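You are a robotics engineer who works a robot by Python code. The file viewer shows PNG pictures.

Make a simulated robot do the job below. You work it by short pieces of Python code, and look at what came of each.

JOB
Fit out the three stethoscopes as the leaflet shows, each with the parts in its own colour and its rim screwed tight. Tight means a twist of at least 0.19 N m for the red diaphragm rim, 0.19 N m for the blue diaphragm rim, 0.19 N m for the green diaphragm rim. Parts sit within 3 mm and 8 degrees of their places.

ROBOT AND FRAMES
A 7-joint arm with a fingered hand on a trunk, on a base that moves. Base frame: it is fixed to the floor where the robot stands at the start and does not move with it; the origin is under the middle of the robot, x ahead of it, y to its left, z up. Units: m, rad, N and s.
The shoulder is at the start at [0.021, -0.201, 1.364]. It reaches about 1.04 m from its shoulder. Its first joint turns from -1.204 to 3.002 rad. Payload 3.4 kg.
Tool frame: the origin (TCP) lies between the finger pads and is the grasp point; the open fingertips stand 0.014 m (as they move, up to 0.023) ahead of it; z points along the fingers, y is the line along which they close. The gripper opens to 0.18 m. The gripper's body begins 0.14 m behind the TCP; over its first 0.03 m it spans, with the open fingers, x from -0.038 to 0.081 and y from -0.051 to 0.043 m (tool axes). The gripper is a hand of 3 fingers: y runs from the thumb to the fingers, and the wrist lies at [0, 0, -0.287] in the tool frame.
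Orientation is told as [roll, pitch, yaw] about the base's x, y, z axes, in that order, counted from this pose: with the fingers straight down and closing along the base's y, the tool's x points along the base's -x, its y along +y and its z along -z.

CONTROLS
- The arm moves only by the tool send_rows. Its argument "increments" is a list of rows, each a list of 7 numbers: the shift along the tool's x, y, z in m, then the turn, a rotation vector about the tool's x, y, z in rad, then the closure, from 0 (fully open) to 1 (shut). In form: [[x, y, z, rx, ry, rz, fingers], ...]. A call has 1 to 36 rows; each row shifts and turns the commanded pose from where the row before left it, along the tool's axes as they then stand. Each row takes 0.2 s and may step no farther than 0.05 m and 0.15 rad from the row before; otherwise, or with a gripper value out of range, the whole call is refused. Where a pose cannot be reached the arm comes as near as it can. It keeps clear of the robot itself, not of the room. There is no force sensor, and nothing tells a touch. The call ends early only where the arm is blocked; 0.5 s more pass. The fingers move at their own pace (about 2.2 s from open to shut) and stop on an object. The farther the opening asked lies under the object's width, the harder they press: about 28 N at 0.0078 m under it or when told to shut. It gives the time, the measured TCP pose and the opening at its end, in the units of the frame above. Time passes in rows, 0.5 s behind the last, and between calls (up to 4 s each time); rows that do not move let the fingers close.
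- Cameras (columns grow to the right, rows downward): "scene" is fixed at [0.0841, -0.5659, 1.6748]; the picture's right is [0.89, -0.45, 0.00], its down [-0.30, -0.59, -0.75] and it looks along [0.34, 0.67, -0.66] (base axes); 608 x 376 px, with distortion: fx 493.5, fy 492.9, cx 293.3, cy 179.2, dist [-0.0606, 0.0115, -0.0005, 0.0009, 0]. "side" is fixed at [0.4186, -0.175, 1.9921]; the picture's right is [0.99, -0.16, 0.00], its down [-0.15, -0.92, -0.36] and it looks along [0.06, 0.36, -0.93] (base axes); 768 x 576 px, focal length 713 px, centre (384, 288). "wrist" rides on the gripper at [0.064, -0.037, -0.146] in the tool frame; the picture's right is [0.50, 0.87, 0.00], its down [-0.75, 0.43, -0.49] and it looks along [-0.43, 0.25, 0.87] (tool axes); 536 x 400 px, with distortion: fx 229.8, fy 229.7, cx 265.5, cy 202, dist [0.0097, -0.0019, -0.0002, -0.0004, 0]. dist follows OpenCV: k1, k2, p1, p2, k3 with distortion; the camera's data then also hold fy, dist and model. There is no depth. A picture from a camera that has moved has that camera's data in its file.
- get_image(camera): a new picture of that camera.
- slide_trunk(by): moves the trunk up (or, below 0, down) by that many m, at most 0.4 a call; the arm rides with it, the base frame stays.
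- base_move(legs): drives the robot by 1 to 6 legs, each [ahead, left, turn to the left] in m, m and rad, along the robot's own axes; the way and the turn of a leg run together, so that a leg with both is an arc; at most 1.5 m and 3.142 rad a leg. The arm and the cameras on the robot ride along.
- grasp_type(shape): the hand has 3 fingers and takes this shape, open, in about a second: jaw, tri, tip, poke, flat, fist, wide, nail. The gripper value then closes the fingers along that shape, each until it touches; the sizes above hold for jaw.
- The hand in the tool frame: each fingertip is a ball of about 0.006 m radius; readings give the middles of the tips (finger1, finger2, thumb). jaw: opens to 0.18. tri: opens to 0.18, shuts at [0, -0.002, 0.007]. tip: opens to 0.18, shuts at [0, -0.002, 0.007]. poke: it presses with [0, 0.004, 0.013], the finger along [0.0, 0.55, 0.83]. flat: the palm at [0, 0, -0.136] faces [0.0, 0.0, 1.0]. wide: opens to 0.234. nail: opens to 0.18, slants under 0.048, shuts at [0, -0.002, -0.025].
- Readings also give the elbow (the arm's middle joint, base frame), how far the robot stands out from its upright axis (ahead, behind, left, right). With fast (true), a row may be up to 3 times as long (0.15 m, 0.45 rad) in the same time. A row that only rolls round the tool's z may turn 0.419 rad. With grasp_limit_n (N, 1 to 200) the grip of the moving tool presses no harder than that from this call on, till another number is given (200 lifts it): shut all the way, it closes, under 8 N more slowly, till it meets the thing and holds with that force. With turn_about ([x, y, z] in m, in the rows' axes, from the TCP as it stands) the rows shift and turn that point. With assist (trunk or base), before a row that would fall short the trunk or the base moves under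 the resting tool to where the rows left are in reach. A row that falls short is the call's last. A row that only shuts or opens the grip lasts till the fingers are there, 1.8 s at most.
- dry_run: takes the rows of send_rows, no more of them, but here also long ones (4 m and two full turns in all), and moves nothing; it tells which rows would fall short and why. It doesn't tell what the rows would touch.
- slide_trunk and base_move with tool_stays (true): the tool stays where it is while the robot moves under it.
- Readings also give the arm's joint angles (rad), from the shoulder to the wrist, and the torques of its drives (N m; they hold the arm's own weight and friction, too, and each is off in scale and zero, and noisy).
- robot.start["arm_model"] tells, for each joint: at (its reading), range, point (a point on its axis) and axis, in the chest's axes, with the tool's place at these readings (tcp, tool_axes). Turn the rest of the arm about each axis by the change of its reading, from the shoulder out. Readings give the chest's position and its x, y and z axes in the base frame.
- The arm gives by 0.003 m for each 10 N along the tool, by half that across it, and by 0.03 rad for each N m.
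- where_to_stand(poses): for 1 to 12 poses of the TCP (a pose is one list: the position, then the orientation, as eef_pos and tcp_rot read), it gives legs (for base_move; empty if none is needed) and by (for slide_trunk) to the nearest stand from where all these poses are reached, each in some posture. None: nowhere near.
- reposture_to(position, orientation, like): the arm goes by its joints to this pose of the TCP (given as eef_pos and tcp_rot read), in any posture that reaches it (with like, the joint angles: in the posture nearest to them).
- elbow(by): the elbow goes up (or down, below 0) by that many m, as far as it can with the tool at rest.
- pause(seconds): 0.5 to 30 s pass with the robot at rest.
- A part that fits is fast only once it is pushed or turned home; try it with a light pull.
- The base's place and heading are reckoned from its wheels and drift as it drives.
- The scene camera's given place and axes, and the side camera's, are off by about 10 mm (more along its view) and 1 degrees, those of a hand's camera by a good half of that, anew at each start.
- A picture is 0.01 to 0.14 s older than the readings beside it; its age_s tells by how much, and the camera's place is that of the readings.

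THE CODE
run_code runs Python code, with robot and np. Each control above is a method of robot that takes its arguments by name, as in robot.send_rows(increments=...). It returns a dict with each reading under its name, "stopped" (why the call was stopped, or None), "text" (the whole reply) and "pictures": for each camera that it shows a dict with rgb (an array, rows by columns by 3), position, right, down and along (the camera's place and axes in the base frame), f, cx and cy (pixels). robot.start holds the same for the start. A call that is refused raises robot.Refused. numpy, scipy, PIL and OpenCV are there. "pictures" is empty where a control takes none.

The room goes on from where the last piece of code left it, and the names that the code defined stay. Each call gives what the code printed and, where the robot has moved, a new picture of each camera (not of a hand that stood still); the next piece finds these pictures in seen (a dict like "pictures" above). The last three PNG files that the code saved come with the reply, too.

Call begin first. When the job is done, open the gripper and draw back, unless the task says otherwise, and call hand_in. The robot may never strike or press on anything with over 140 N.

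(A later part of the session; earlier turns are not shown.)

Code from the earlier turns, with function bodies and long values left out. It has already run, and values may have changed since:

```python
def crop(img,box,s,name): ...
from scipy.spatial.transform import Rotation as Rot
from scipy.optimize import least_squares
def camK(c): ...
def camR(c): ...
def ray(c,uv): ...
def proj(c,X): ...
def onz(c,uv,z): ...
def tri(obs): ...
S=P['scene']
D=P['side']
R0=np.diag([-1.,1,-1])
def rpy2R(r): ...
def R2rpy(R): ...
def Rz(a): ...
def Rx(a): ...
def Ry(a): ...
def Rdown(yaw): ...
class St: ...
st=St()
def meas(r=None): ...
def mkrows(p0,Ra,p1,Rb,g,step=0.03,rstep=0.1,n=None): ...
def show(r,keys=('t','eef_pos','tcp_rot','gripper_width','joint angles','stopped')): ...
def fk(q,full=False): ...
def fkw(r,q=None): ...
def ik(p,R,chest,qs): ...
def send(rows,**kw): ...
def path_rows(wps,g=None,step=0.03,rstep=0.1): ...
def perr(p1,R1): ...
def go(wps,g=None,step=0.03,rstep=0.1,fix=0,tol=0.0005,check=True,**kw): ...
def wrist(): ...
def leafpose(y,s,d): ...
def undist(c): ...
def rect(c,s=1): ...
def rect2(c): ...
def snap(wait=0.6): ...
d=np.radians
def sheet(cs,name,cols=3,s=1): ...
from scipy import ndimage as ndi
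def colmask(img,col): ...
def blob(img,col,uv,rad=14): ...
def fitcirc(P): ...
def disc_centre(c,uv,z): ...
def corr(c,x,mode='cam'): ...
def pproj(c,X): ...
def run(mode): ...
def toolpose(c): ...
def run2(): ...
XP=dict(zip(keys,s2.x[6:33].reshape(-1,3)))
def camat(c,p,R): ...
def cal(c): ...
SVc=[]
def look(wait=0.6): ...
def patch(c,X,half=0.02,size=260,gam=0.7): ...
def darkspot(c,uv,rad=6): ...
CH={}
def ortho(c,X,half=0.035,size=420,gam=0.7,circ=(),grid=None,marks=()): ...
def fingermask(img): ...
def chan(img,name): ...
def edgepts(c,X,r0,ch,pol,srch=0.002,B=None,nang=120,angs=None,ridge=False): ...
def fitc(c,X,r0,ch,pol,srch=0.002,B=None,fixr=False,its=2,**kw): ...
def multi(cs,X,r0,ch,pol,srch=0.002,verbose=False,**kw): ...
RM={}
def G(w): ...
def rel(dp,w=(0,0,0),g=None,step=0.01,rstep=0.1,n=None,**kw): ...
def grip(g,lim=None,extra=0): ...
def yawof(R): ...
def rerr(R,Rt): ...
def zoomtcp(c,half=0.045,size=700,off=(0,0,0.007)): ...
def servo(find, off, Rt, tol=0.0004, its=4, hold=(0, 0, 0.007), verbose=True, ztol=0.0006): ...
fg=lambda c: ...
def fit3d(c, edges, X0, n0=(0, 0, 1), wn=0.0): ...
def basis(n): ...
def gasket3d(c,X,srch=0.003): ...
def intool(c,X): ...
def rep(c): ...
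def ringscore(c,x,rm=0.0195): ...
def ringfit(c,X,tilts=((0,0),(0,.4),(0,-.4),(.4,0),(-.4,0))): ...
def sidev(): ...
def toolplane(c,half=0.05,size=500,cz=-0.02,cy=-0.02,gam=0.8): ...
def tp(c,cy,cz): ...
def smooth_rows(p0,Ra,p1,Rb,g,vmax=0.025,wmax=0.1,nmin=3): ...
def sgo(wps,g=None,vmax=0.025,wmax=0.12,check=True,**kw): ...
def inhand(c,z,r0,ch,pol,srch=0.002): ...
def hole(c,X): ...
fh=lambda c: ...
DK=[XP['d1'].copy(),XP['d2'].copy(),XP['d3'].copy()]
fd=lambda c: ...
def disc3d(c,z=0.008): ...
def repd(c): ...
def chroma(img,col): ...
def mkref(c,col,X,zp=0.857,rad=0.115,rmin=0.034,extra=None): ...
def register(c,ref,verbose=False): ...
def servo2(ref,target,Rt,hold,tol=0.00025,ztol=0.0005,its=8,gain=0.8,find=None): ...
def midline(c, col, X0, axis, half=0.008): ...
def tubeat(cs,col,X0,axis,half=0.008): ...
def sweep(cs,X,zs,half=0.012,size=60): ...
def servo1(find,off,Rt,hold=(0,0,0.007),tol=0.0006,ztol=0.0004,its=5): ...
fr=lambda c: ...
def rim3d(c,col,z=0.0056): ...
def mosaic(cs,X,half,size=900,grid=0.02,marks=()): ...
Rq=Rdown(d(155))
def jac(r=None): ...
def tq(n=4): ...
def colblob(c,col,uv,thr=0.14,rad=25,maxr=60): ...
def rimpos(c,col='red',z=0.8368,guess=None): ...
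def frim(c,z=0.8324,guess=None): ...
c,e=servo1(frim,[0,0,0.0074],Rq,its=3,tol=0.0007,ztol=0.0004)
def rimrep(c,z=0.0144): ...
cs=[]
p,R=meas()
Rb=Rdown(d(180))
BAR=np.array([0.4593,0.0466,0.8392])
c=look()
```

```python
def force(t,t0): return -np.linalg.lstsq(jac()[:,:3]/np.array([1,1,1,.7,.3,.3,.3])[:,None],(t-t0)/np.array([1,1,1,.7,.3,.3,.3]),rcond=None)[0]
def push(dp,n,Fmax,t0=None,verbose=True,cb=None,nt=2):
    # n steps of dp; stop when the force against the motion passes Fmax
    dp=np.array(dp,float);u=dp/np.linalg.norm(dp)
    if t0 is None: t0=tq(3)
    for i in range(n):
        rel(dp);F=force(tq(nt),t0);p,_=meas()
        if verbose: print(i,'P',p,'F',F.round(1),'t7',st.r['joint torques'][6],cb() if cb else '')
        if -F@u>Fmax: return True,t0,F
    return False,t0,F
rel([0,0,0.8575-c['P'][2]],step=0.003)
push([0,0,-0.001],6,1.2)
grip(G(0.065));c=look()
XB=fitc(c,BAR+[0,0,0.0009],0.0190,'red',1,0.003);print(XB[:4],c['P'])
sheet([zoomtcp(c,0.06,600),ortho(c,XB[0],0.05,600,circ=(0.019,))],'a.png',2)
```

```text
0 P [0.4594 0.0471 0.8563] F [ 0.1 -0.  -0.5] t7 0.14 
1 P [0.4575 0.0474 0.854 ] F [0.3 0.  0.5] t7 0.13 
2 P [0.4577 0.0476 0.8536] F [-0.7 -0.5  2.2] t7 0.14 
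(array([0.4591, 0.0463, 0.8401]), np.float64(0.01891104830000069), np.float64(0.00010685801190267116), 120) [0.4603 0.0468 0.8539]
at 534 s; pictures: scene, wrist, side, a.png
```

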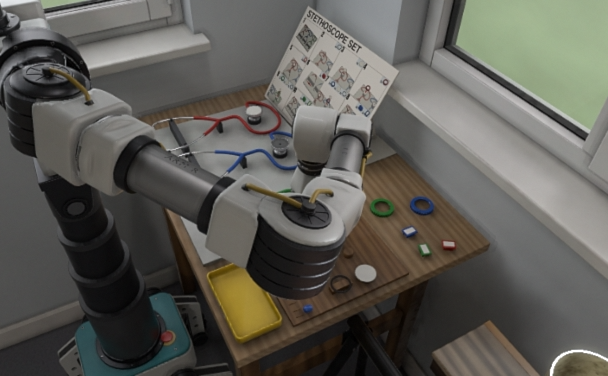

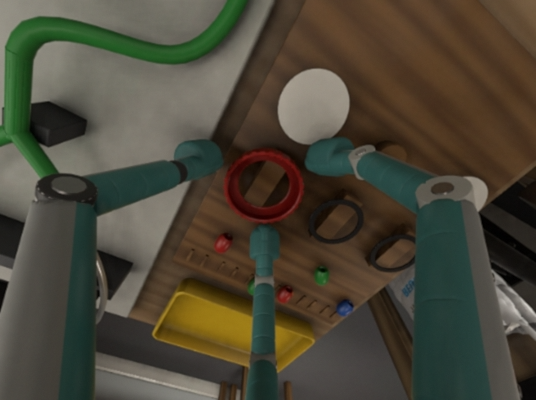

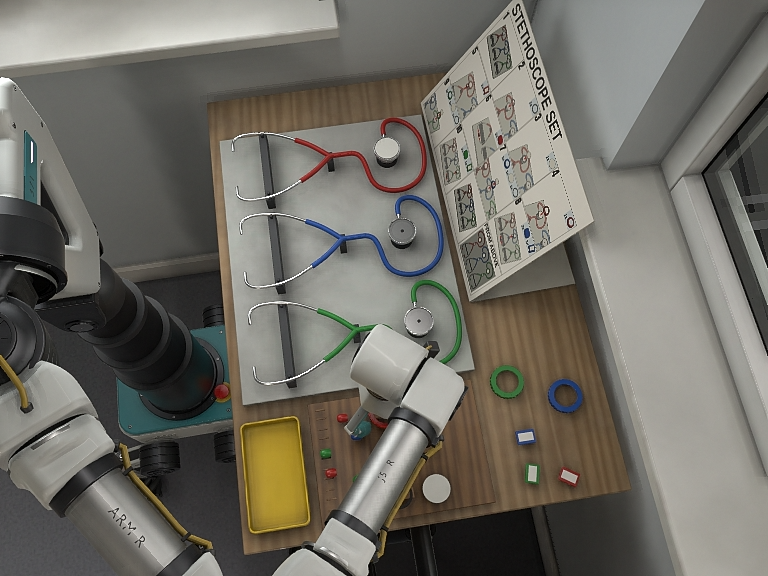

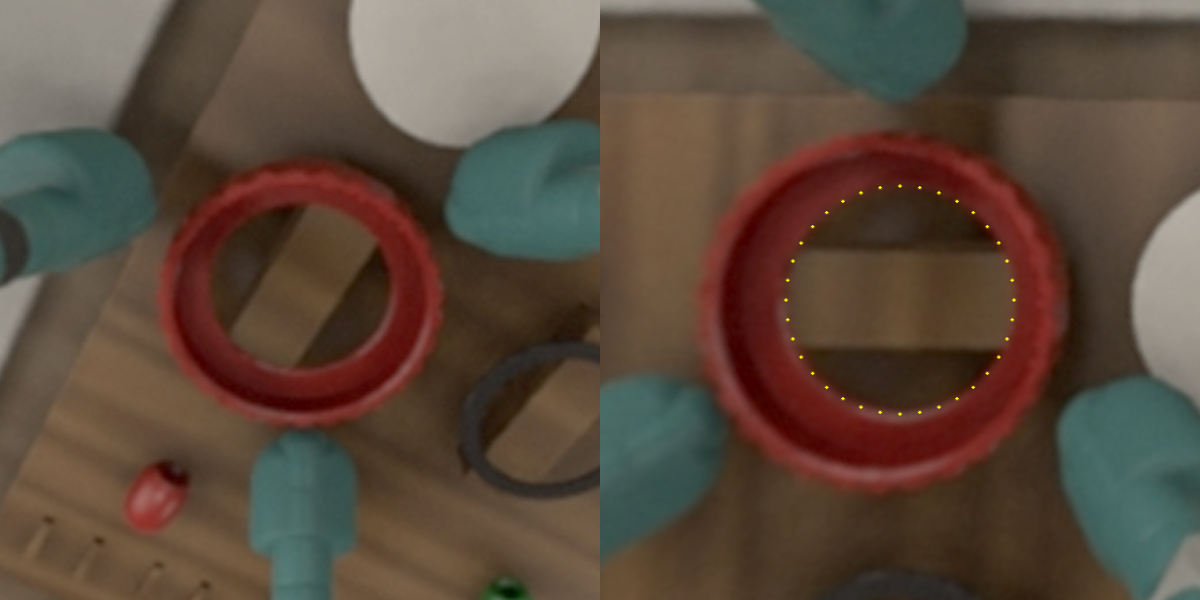

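```python
XB=XB[0]
fb=lambda c:fitc(c,XB,0.0190,'red',1,0.003)[0]
c,e=servo1(fb,[0,0,0.8507-0.007-0.8401],Rb,its=4,tol=0.0007,ztol=0.0004)
cs=[];zz=c['P'][2]-0.8401;print(zz);rimrep(c,zz)
grip(1.0,lim=6,extra=1);rimrep(look(),zz)
rel([0,0,0.002],step=0.002)
x0=None
for w in(0.5,2,2,2,3,3,3):
    c=look(w);rimrep(c,zz);x=inhand(c,zz,0.019,'red',1)[0];x0=x if x0 is None else x0
    if np.linalg.norm(x-x0)>0.0009: print('creep');break
rel([0,0,-0.002],step=0.002);grip(G(0.065));rimrep(look(),zz)
sheet([zoomtcp(x,0.05,300) for x in cs],'a.png',5)
```

```text
servo err mm [-1.13 -0.49 -3.2 ] rot [-0.0012  0.0021  0.0028]
servo err mm [0.06 0.4  0.01] rot [-0.0013  0.0009  0.0026]
0.010586489972088331
535.3 fixed z [ 0.0001 -0.0004  0.0106] 0.019 3d [-0.001   0.0001  0.0131] [ 0.0351  0.0041 -0.9994] w 0.0646 R [0.0375 0.0385 0.0385] [0.0074 0.0061 0.007 ]
537.1 fixed z [-0.0003  0.0015  0.0106] 0.01896 3d [-0.0011  0.002   0.0124] [ 0.0253  0.0442 -0.9987] w 0.0528 R [0.0328 0.0323 0.0303] [0.0074 0.0074 0.0069]
538.4 fixed z [-0.0003  0.0015  0.0106] 0.01896 3d [-0.0012  0.002   0.0127] [ 0.0147  0.0172 -0.9997] w 0.0528 R [0.0328 0.0323 0.0303] [0.0074 0.0074 0.0069]
540.4 fixed z [-0.0003  0.0015  0.0106] 0.01903 3d [-0.0012  0.0019  0.0127] [ 0.0244  0.0063 -0.9997] w 0.0531 R [0.0328 0.0325 0.032 ] [0.0074 0.0064 0.0072]
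542.4 fixed z [-0.0003  0.0014  0.0106] 0.01902 3d [-0.001   0.0018  0.0122] [ 0.0079  0.007  -0.9999] w 0.0531 R [0.0328 0.0325 0.032 ] [0.0074 0.0064 0.0072]
544.4 fixed z [-0.0008  0.0011  0.0106] 0.01901 3d [-0.0016  0.0015  0.0124] [ 0.0081 -0.0002 -1.    ] w 0.0535 R [0.0332 0.0327 0.032 ] [0.0064 0.0072 0.0072]
547.4 fixed z [-0.0007  0.0013  0.0106] 0.01899 3d [-0.0015  0.0018  0.0127] [ 0.0198  0.0064 -0.9998] w 0.0535 R [0.0323 0.0326 0.032 ] [0.0076 0.0074 0.0072]
550.4 fixed z [-0.0006  0.0014  0.0106] 0.01902 3d [-0.0016  0.0019  0.0128] [ 0.0252  0.0031 -0.9997] w 0.0535 R [0.0323 0.0326 0.032 ] [0.0076 0.0074 0.0072]
553.4 fixed z [-0.0003  0.0014  0.0106] 0.01899 3d [-0.0011  0.0019  0.0126] [ 0.0118  0.009  -0.9999] w 0.0525 R [0.0323 0.0326 0.032 ] [0.0076 0.0074 0.0072]
555.9 fixed z [-0.0003  0.0014  0.0106] 0.01904 3d [-0.001   0.0018  0.0122] [ 0.0148  0.0095 -0.9998] w 0.0651 R [0.0381 0.0392 0.0389] [0.0071 0.0072 0.0071]
at 556 s; pictures: scene, wrist, side, a.png
```

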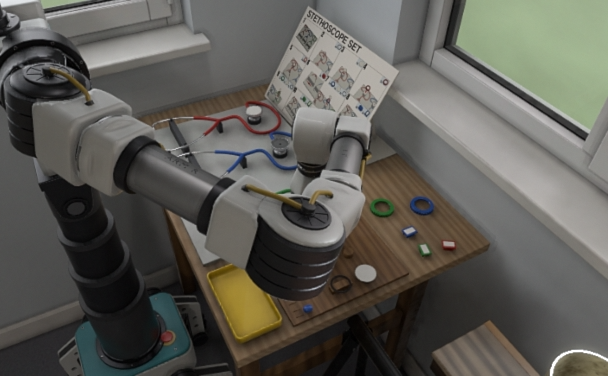

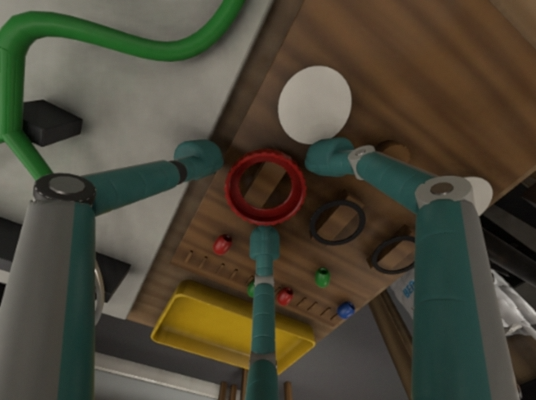

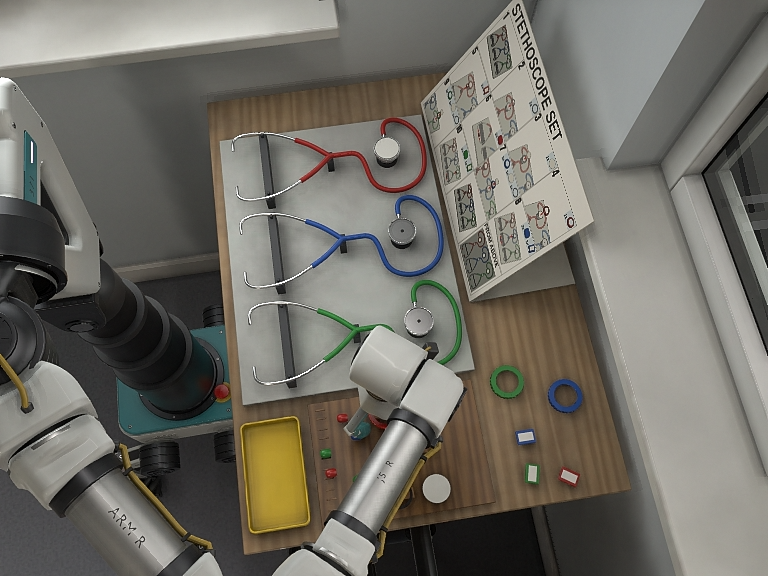

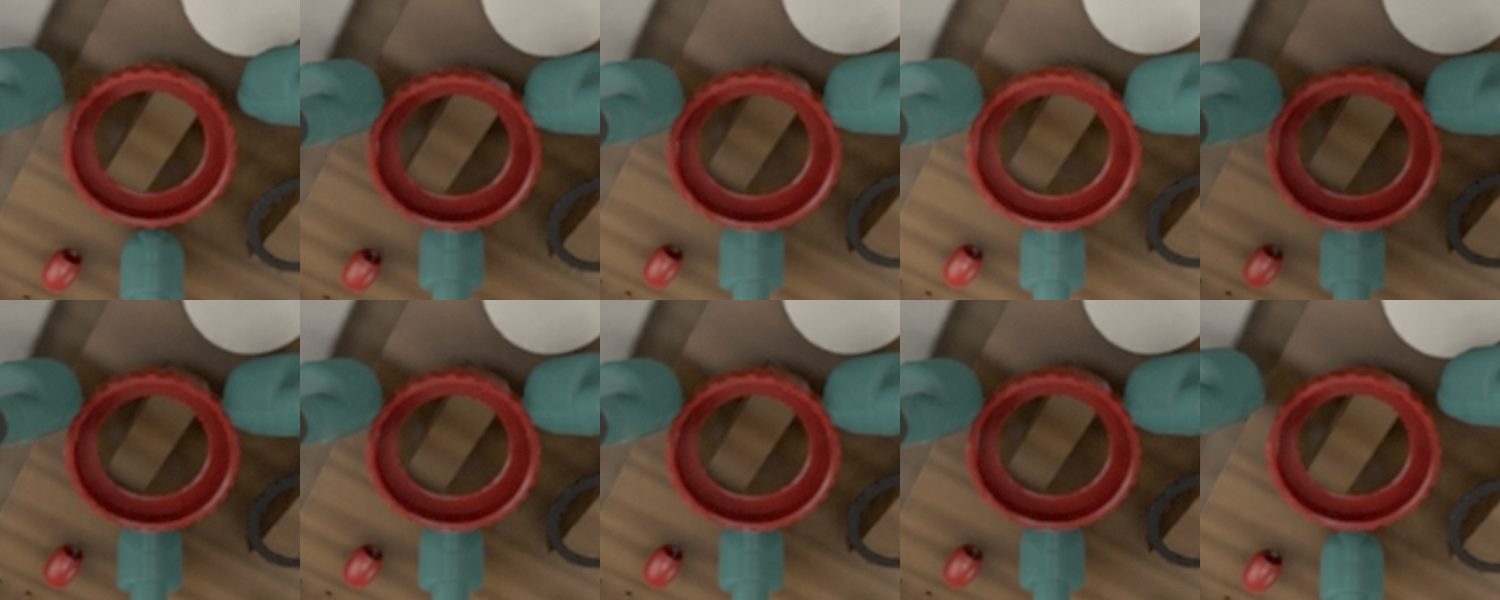

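```python
rel([0,0,0.05],step=0.01)
def labelc(c,X):
    m=colmask(c['rgb'],'white');b=blob(c['rgb'],'white',proj(c,X),10)
    return None if b is None or b[1].sum()>1500 else b[0]
TG={}
for col,uv in(('red',(257,29)),('green',(295,92)),('blue',(254,139))):
    X=onz(SVc[15],uv,0.832)
    for it in range(2):
        o=[(c,labelc(c,X)) for c in SVc if 25<proj(c,X)[0]<510 and 25<proj(c,X)[1]<375 and not fingermask(ortho(c,X,0.018,30,1)).any()];o=[x for x in o if x[1] is not None]
        X,e=tri(o)
    TG[col]=X;print(col,X,np.round(e,1))
sheet([ortho(SVc[15],[0.62,0.0,0.828],0.14,750,grid=0.02),ortho(SVc[14],[0.62,0.0,0.828],0.14,750,grid=0.02)],'a.png',2)
hd=np.array([-np.sin(d(12)),np.cos(d(12)),0]);ax=np.array([np.cos(d(12)),np.sin(d(12)),0])
def Rflip(th,roll=0): return Rot.from_rotvec(ax*d(th)).as_matrix()@Rdown(d(192))@Rz(d(roll))
SITE=np.array([0.587,0.045,0.8276])
for dz in(0,-0.1,-0.2):
    print(dz,ik(SITE+[0,0,0.028],Rflip(80),np.array(st.r['chest position'])+[0,0,dz],np.array(st.r['joint angles'])))
print(robot.dry_run(increments=path_rows([(SITE+[0,0,0.09],Rflip(0)),(SITE+[0,0,0.09],Rflip(80)),(SITE+[0,0,0.028],Rflip(80))],None,0.03,0.1))['text'])
```

```text
red [ 0.73   -0.1025  0.833 ] [0.2 0.1 0.6 0.2]
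green [ 0.6735 -0.0882  0.833 ] [0.8 0.1 0.1 0.4 0.3 0.8 0.3 0.2 0.2]
blue [ 0.6767 -0.0299  0.8329] [0.5 0.3 0.1 0.2 0.2 0.  0.2 0.8 0.7 0.2 0.2]
0 (array([ 1.0203,  0.534 , -2.5656,  0.2652,  0.6093,  1.9209, -2.4829]), np.float64(0.18118456946220296))
-0.1 (array([ 0.898 ,  0.6564, -1.0192,  0.4376, -0.7052,  1.9468, -2.1118]), np.float64(3.5108839419132514e-05))
-0.2 (array([ 0.9304,  0.8192, -0.986 ,  0.7805, -0.6108,  1.8472, -1.8706]), np.float64(1.4254488062941791e-05))
would fall short: row 20, 21, 22 (row 20: joint 6 at its end (1 is at the shoulder); short by 0.008 m and 0.0 rad; the last pose is in reach with the trunk moved by -0.15 m; with assist the robot looks for a place from which the rows are in reach)
fingertips at the last pose, as now bent (base frame): [[0.618, 0.056, 0.836], [0.554, 0.042, 0.835], [0.584, 0.059, 0.893]]
at 558 s; pictures: scene, wrist, side, a.png
```

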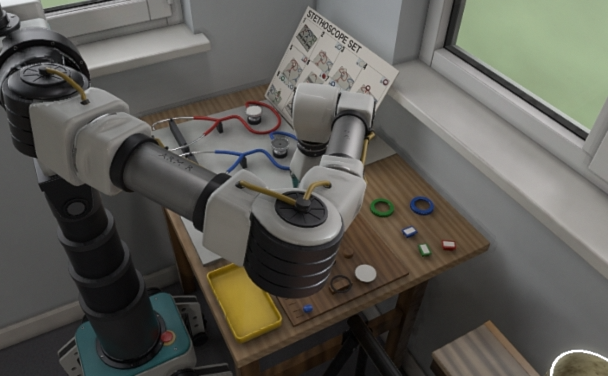

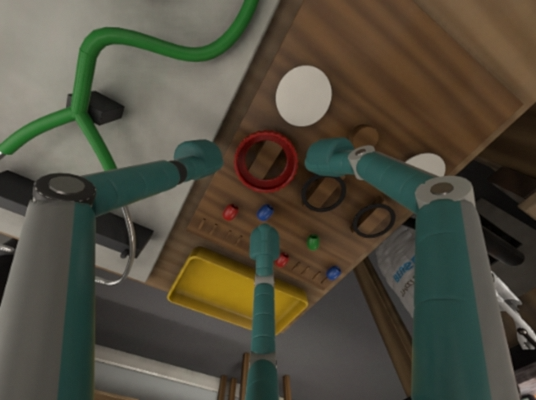

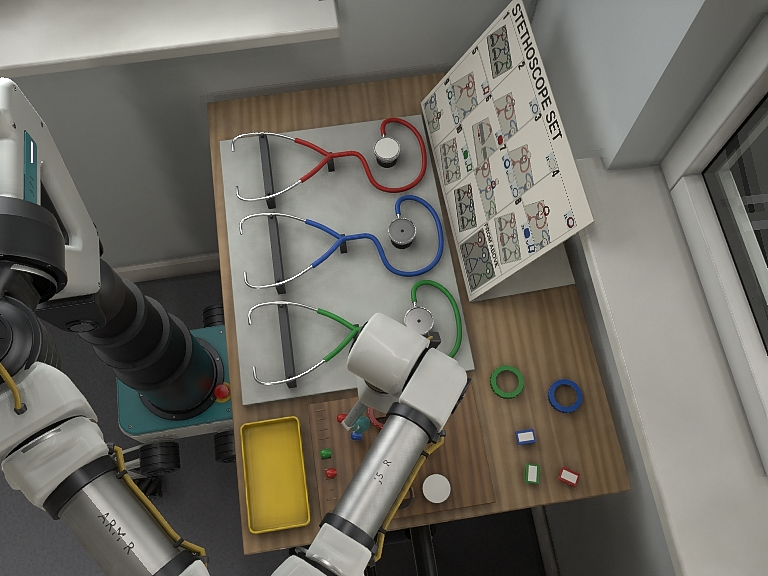

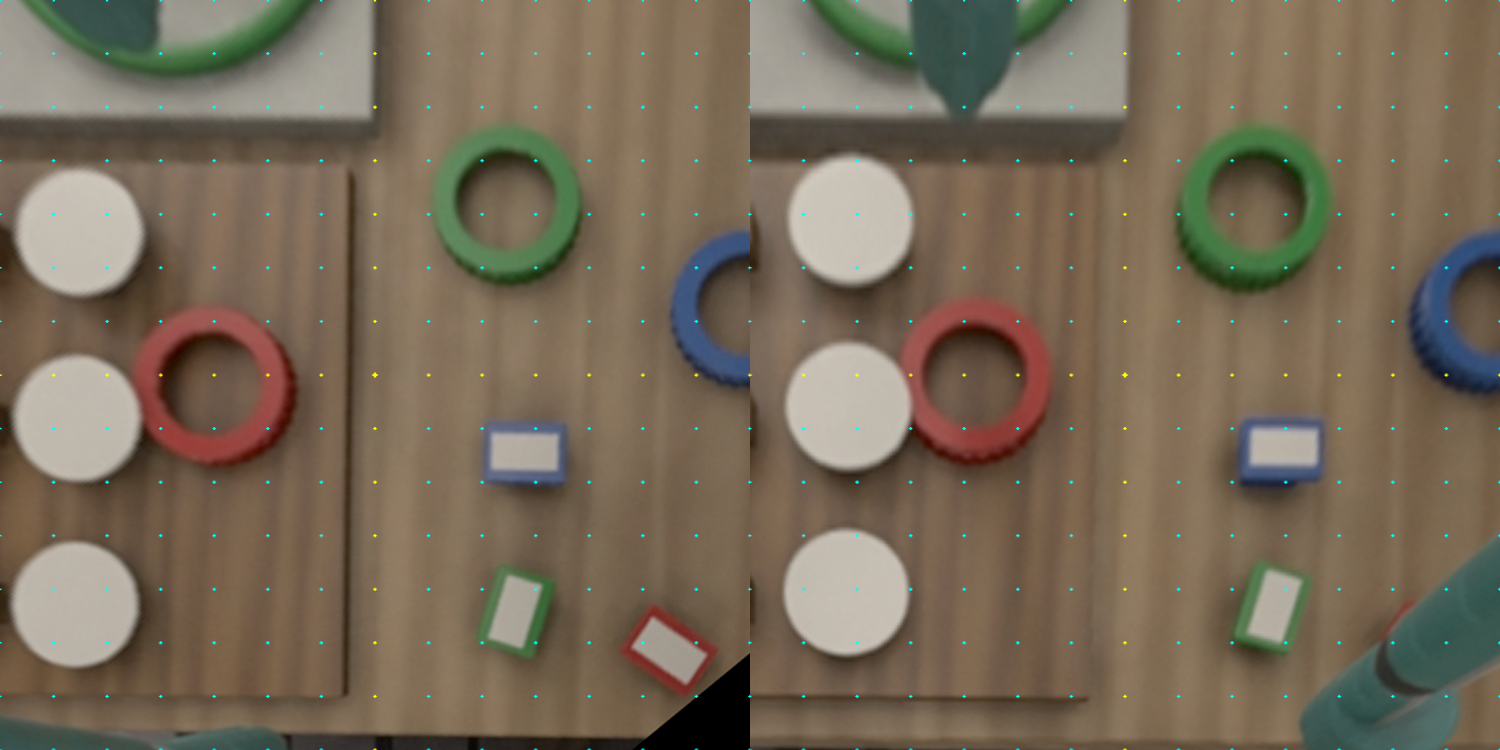

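```python
print([onz(D,(105,290),z) for z in(0.9,1.0,1.1)])
SITE=np.array([0.582,0.062,0.8276])
sgo([(SITE+[0,-0.03,0.12],Rflip(0))],g=G(0.056),vmax=0.03)
st.r=robot.slide_trunk(by=-0.16,tool_stays=True);print(st.r['text'])
print(robot.dry_run(increments=path_rows([(SITE+[0,0,0.10],Rflip(80,3)),(SITE+[0,0,0.028],Rflip(81,3))],None,0.03,0.1))['text'])
```

```text
[array([0.0348, 0.3119, 0.9   ]), array([0.0699, 0.2673, 1.    ]), array([0.1051, 0.2227, 1.1   ])]
t: 562.5
eef_pos: [0.5821, 0.0342, 0.9479]
tcp_rot: [-0.001, 0.002, -2.933]
gripper_width: 0.0549
shape: tri
fingertips: [[0.0303, 0.0166, 0.0064], [-0.0288, 0.0171, 0.007], [0.0001, -0.0349, 0.0078]]
joint angles: [1.819, 0.969, -1.429, 1.655, -1.497, 1.792, -1.077]
joint torques: [19.54, -2.6, 9.55, -0.41, 0.92, 0.09, 0.19]
elbow: [0.3359, -0.2094, 1.158]
trunk travel left (down, up): [-0.234, 0.309]
robot x, y, heading: [0.029, 0.287, 0.011]
stands out: [0.647, 0.284, 0.255, 0.582]
chest position: [0.0746, 0.2816, 1.1313]
chest axes: [[0.9895, 0.0063, -0.1445], [-0.0057, 1.0, 0.0051], [0.1445, -0.0042, 0.9895]]
every row is in reach
fingertips at the last pose, as now bent (base frame): [[0.609, 0.071, 0.836], [0.551, 0.059, 0.839], [0.58, 0.075, 0.889]]
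at 562 s; pictures: scene, wrist, side
```

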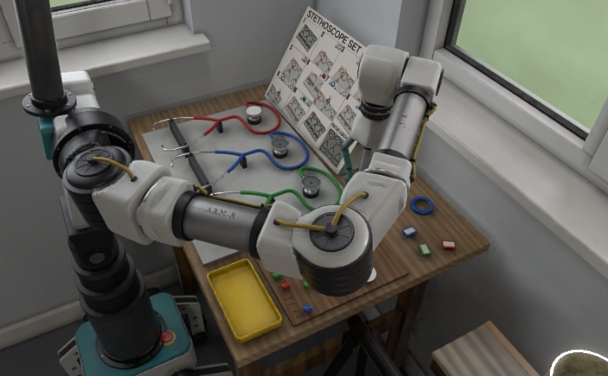

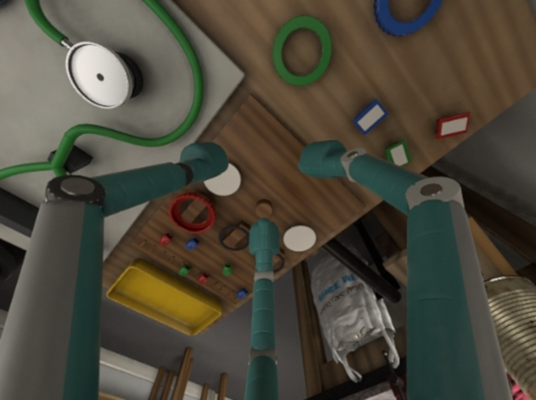

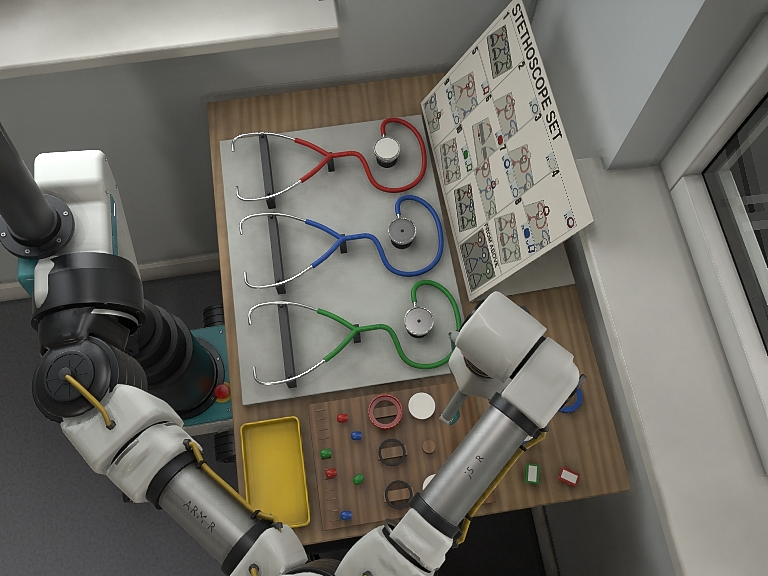

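```python
RF=Rflip(81,3)
sgo([(SITE+[0,0,0.11],RF),(SITE+[0,0,0.05],RF)],vmax=0.015,wmax=0.1)
c=look();print(c['P'],c['q'],st.r['elbow'],rerr(c['R'],RF))
sv=robot.get_image(camera='side')['pictures']['side'];sc_=robot.get_image(camera='scene')['pictures']['scene']
crop(sv['rgb'],(380,360,620,576),4,'a.png');crop(sc_['rgb'],(300,170,540,376),4,'b.png')
```

```text
[0.5842 0.0609 0.8777] [ 1.072  1.012 -1.251  1.108 -0.386  1.625 -1.892] [0.2838, -0.2194, 0.9967] [-0.0052 -0.0005  0.0054]
at 570 s; pictures: scene, wrist, side, a.png, b.png
```

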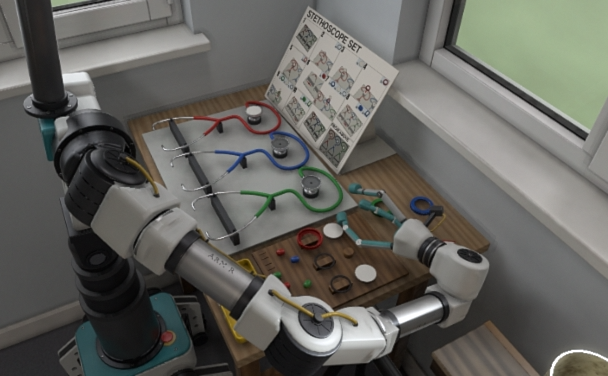

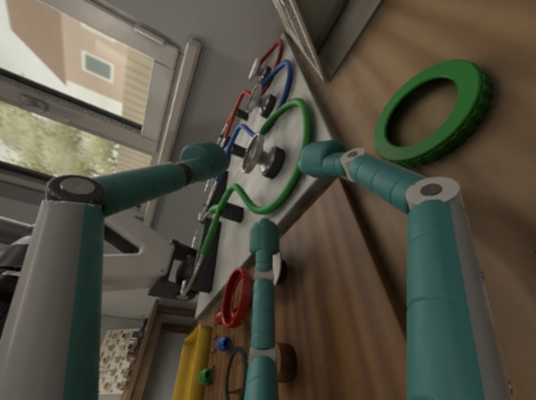

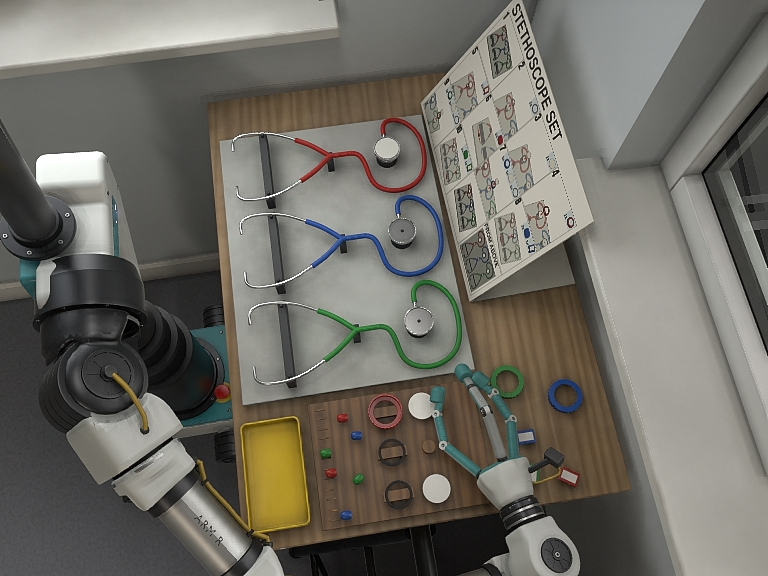

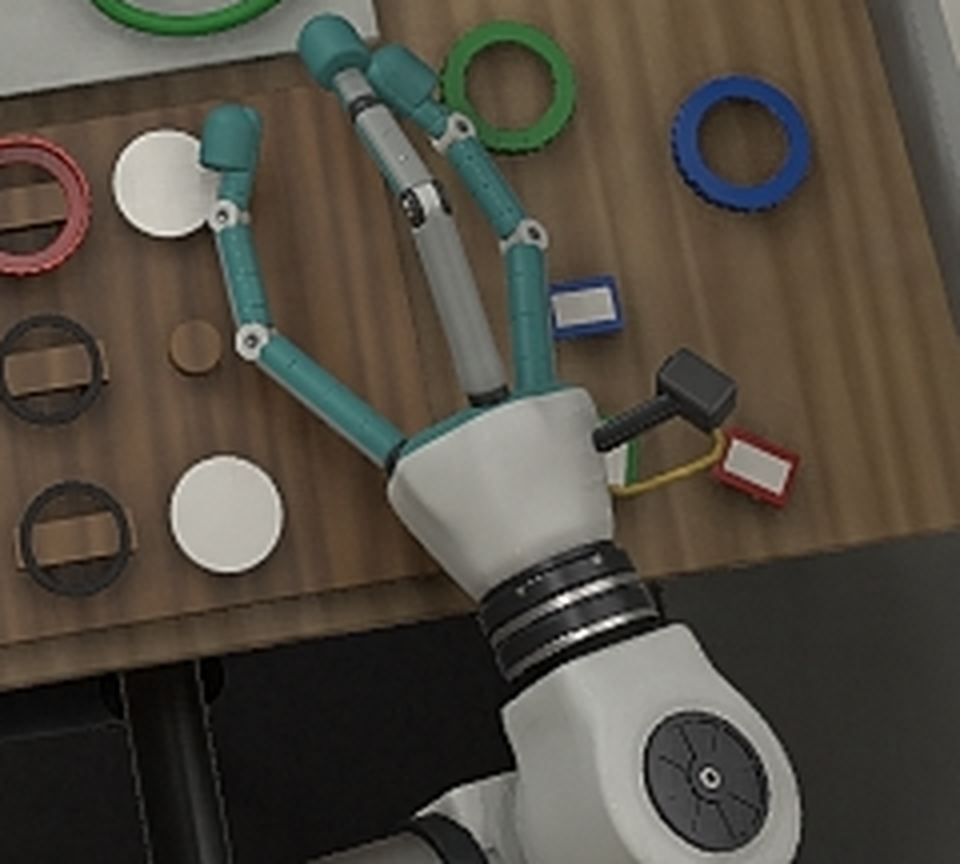

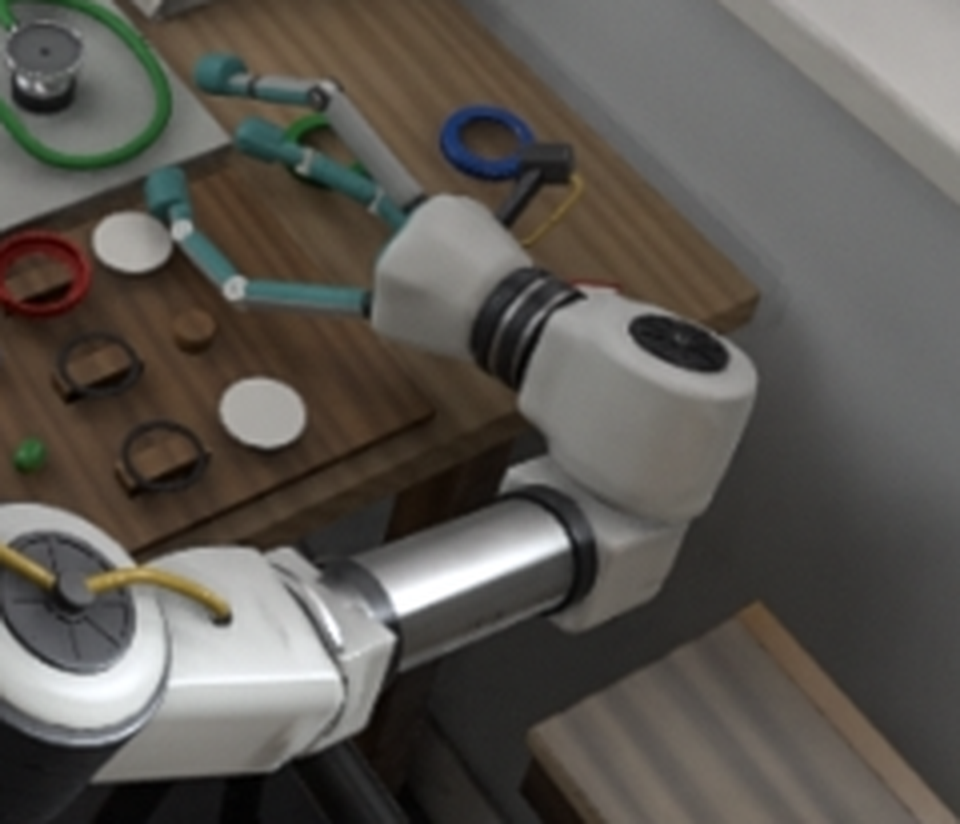

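```python
_,_,pts,_=fk(np.array(st.r['joint angles']),True);C=np.array(st.r['chest axes']).T
print(pts@C.T+st.r['chest position'])
def bright(img,g=0.45): return (255*(img/255.)**g).astype(np.uint8)
sheet([bright(SVc[13]['rgb']),bright(SVc[14]['rgb']),bright(SVc[11]['rgb']),bright(SVc[2]['rgb'])],'a.png',2,1.4)
for z in(0.5,0.6,0.7,0.75):
    print(z,onz(D,(424,540),z),onz(D,(429,574),z))
```

```text
[[ 0.095   0.1646  1.1262]
 [ 0.0955  0.0896  1.1262]
 [ 0.145  -0.0079  1.0894]
 [ 0.2873 -0.2192  0.9962]
 [ 0.3937 -0.2419  0.9506]
 [ 0.6408 -0.2087  0.927 ]
 [ 0.63   -0.1555  0.9183]]
0.5 [ 0.5035 -0.1452  0.5   ] [ 0.5018 -0.208   0.5   ]
0.6 [ 0.4978 -0.1472  0.6   ] [ 0.4962 -0.2058  0.6   ]
0.7 [ 0.4921 -0.1492  0.7   ] [ 0.4906 -0.2036  0.7   ]
0.75 [ 0.4893 -0.1502  0.75  ] [ 0.4878 -0.2025  0.75  ]
at 570 s; pictures: a.png
```

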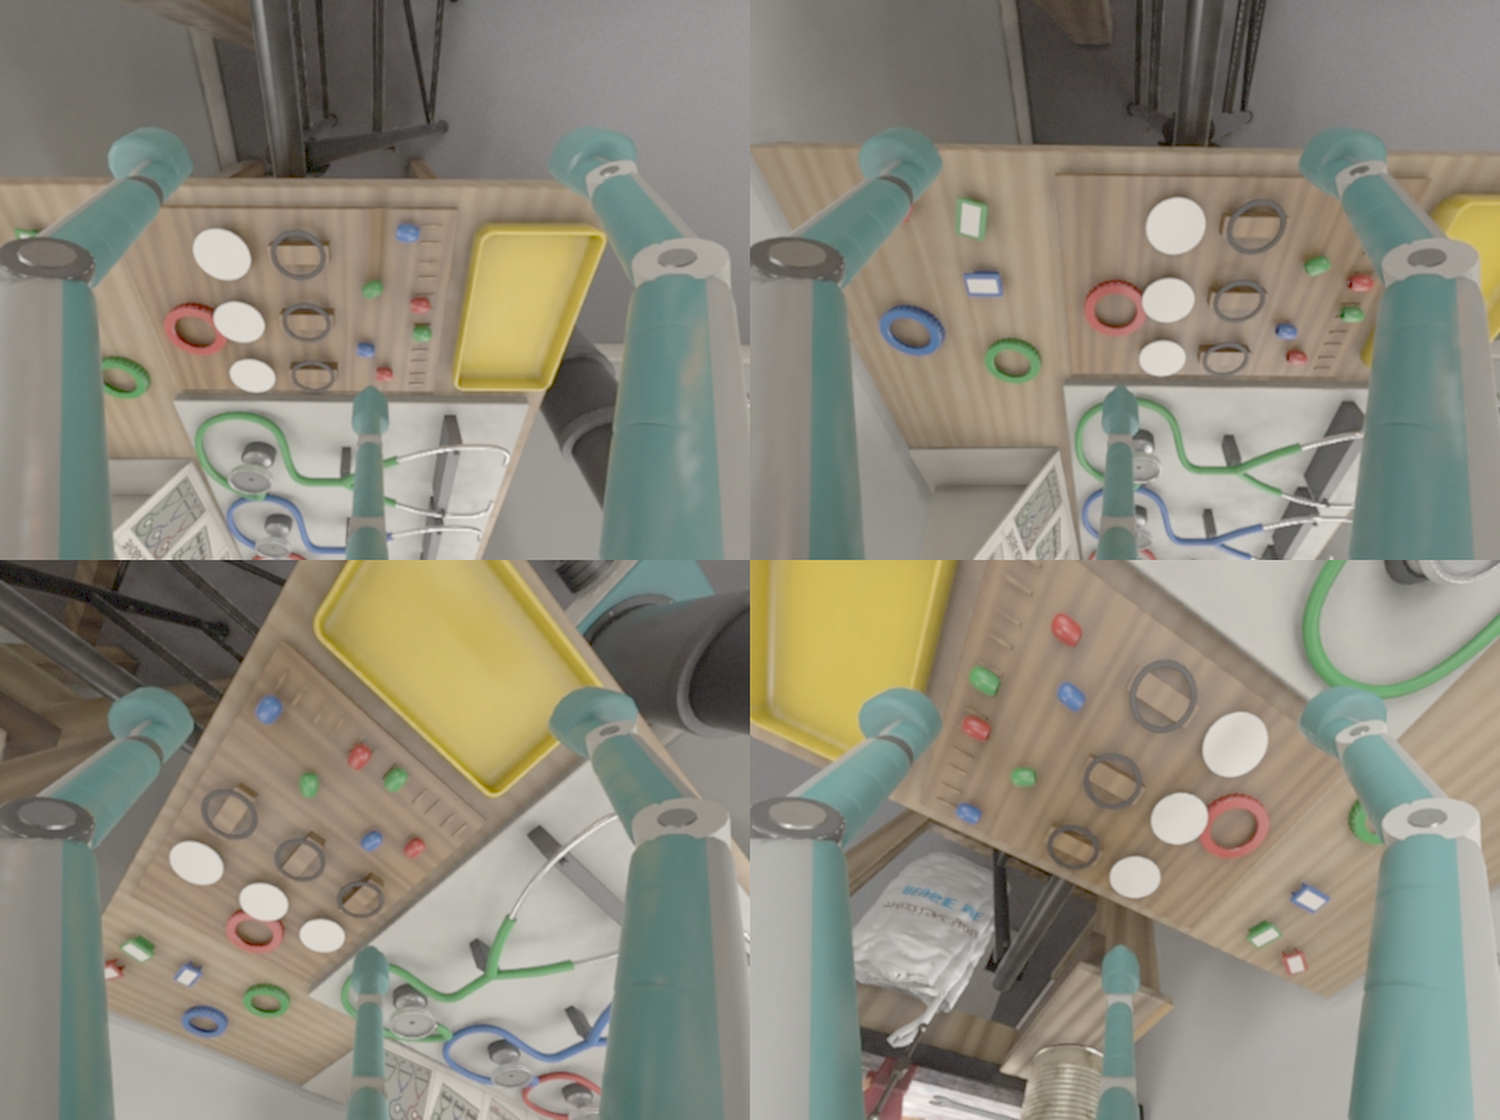

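```python
for z in(0.5,0.6,0.65,0.7): print(z,onz(SVc[13],(203,100),z),onz(SVc[14],((1196-750)/1.4,80),z))
rel([0,0,0.862-c['P'][2]],step=0.004)
hit,t0,F=push([0,0,-0.001],10,1.5)
c=look();print(hit,c['P'],[c['P']+c['R']@t for t in c['tips']])
sv=robot.get_image(camera='side')['pictures']['side'];crop(sv['rgb'],(380,360,620,576),4,'a.png')
rel([0,0,0.01],step=0.004)
```

```text
0.5 [ 0.5454 -0.1332  0.5   ] [ 0.4435 -0.1465  0.5   ]
0.6 [ 0.5193 -0.1437  0.6   ] [ 0.4635 -0.1508  0.6   ]
0.65 [ 0.5062 -0.149   0.65  ] [ 0.4734 -0.1529  0.65  ]
0.7 [ 0.4932 -0.1542  0.7   ] [ 0.4834 -0.155   0.7   ]
0 P [0.5836 0.0628 0.8614] F [0.  0.3 0. ] t7 0.14 
1 P [0.5829 0.0627 0.8604] F [-0.1 -0.1 -0. ] t7 0.12 
2 P [0.5826 0.0637 0.8591] F [-0.1  0.   0.1] t7 0.14 
3 P [0.5826 0.0613 0.8583] F [-0.  -0.2  0. ] t7 0.1 
4 P [0.5826 0.0625 0.8576] F [ 0.1 -0.2  0.5] t7 0.11 
5 P [0.5829 0.0621 0.8574] F [0.1 0.6 1.2] t7 0.08 
6 P [0.5824 0.0616 0.8557] F [0.3 0.1 2.7] t7 -0.03 
True [0.5822 0.061  0.8553] [array([0.6102, 0.0704, 0.8363]), array([0.5507, 0.0601, 0.8395]), array([0.5816, 0.0742, 0.8885])]
at 586 s; pictures: scene, wrist, side, a.png
```

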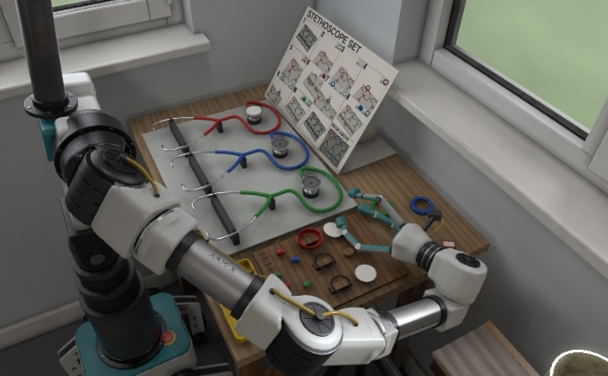

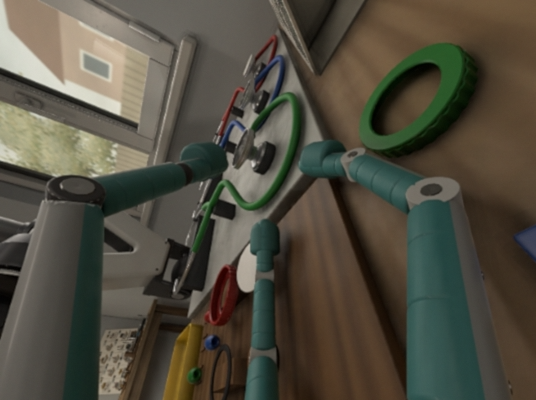

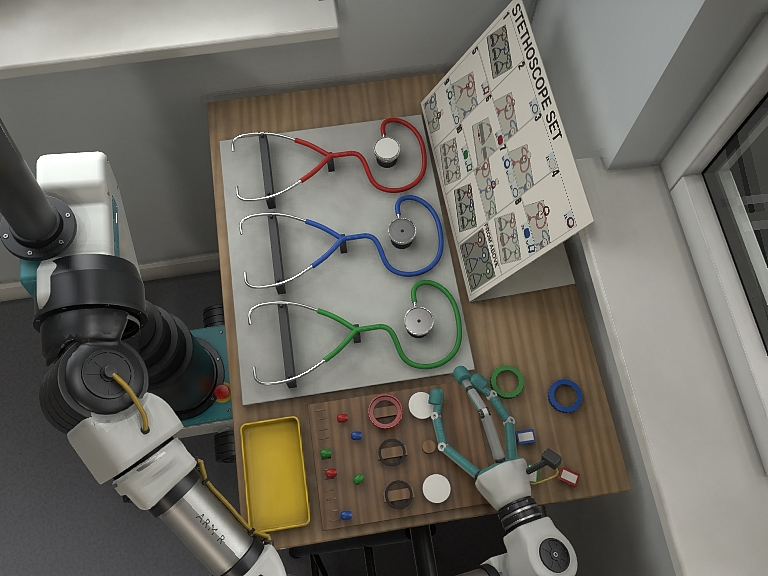

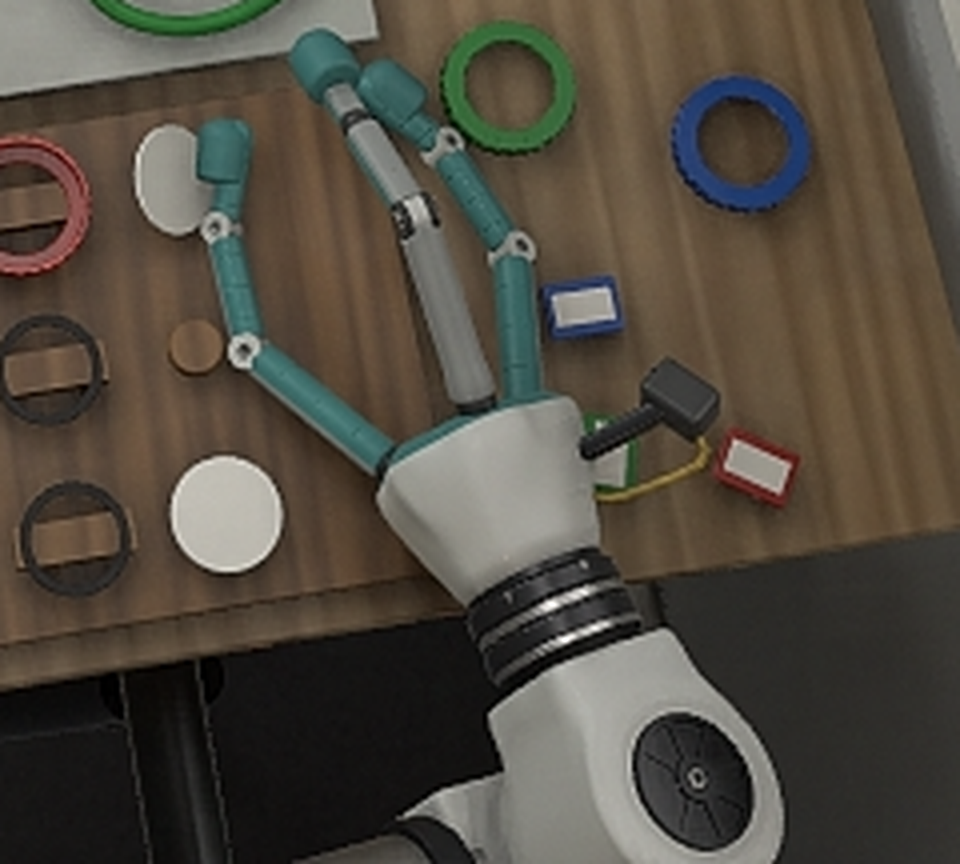

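```python
rel([0.004,0,0.04],step=0.005)
c=look()
sv=robot.get_image(camera='side')['pictures']['side'];crop(sv['rgb'],(380,360,520,500),5,'a.png')
sheet([patch(c,DK[0],0.06,600)],'b.png',1)
```

```text
at 589 s; pictures: scene, wrist, side, a.png, b.png
```

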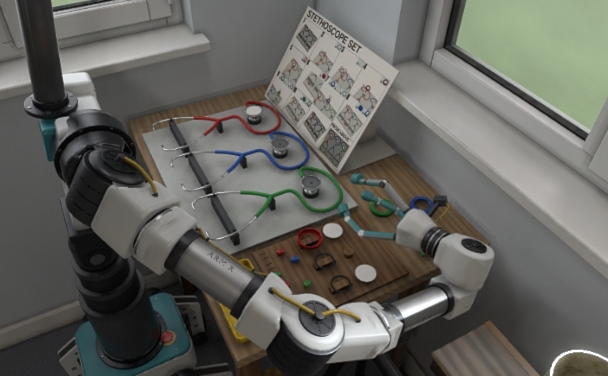

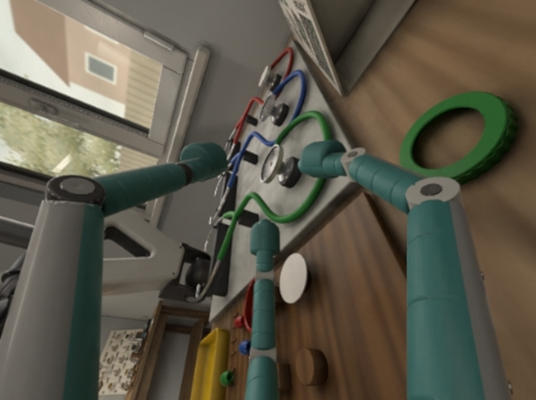

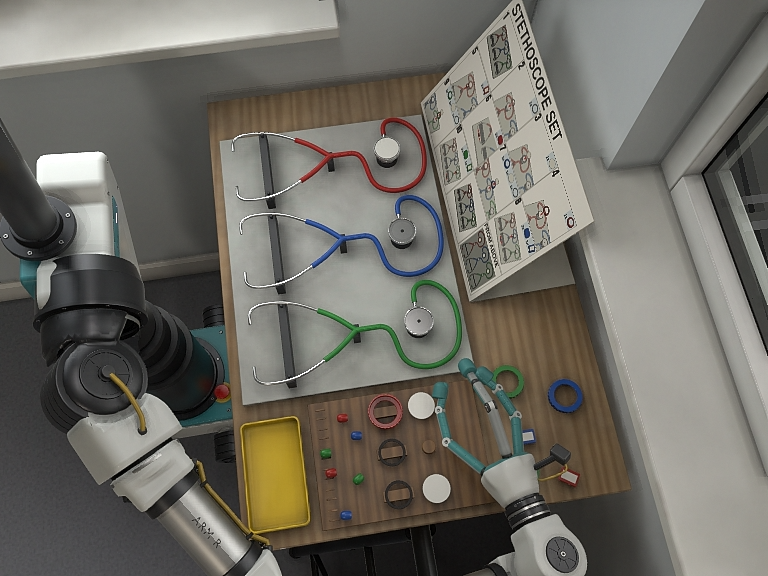

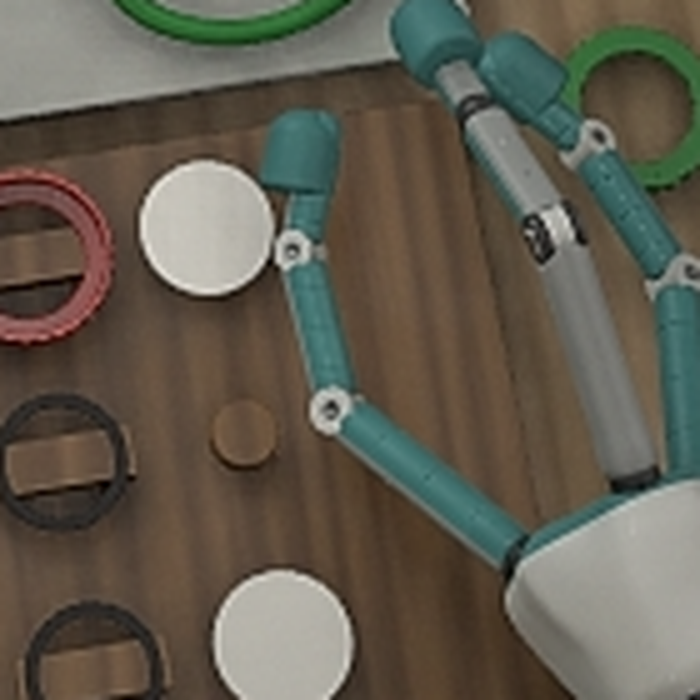

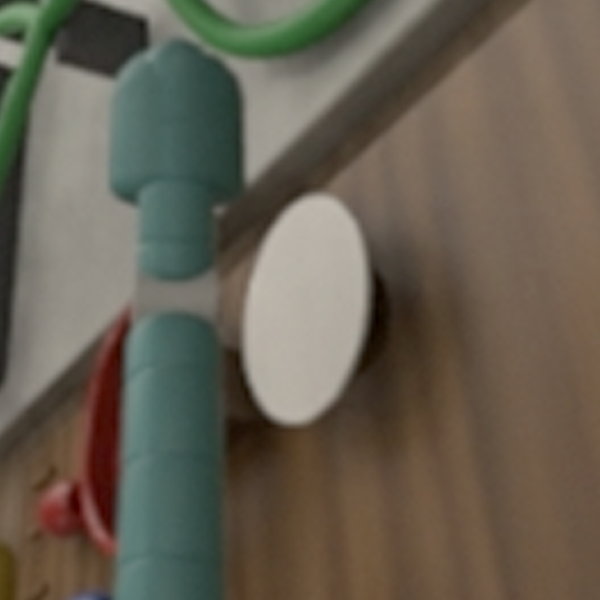

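```python
# refine the fixed cameras from known points, then triangulate the sill
known={'d1':(DK[0],(333.3,231),(421.5,406)),'d3':(DK[2],(365.3,273.3),(436.5,489)),'green':(RM['green'],(382,206.3),(507,381)),'blue':(RM['blue'],(421.5,204.3),(565.5,395.5)),
'cg':(CH['g'],(310.7,182),(419,321)),'cb':(CH['b'],(279.5,143),(402,231)),'cr':(CH['r'],(254.3,110),(387,149)),'b2':(XP['b2'],(307.5,309),(345.5,515.5)),'r1':(XP['r1'],(280.3,252),(342.5,418))}
def refine(cam,j):
    def mk(x):
        o=dict(cam);o['position']=cam['position']+x[:3];o['right'],o['down'],o['along']=(Rot.from_rotvec(x[3:]).as_matrix()@camR(cam)).T;return o
    f=lambda x:np.r_[np.concatenate([proj(mk(x),v[0])-v[j] for v in known.values()]),x[:3]/0.015*0.5,x[3:]/0.02*0.5]
    s=least_squares(f,np.zeros(6));print(s.x,np.abs(s.fun).max());return mk(s.x)
S2=refine(S,1);D2=refine(D,2)
a0,a1=ray(D2,(590,200)),ray(D2,(676,560))
for z in(0.95,1.0,1.05,1.1): print(z,onz(D2,(588,190),z),onz(D2,(676,560),z),onz(S2,(400,97),z),onz(S2,(470,158),z))
print('table far corners',onz(D2,(632,490),0.8196),onz(S2,(490,246),0.8196))
crop(robot.start['pictures']['side']['rgb'],(540,120,768,576),2.2,'a.png');crop(seen['scene']['rgb'],(370,40,608,300),4,'b.png')
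```

```text
[ 0.0045  0.0119  0.002  -0.0258 -0.0015 -0.0164] 0.889795587344679
[-0.0032 -0.0018  0.0033 -0.0032 -0.0032 -0.0036] 0.5500092305074986
0.95 [0.8482 0.334  0.95  ] [ 0.8145 -0.242   0.95  ] [0.8658 0.2864 0.95  ] [0.8581 0.0099 0.95  ]
1.0 [0.8275 0.3096 1.    ] [ 0.7954 -0.2389  1.    ] [0.8123 0.2286 1.    ] [ 0.8051 -0.0289  1.    ]
1.05 [0.8068 0.2851 1.05  ] [ 0.7764 -0.2358  1.05  ] [0.7589 0.1708 1.05  ] [ 0.7522 -0.0677  1.05  ]
1.1 [0.7861 0.2607 1.1   ] [ 0.7573 -0.2326  1.1   ] [0.7054 0.113  1.1   ] [ 0.6993 -0.1065  1.1   ]
table far corners [ 0.8274 -0.1382  0.8196] [ 0.8217 -0.1439  0.8196]
at 589 s; pictures: a.png, b.png
```

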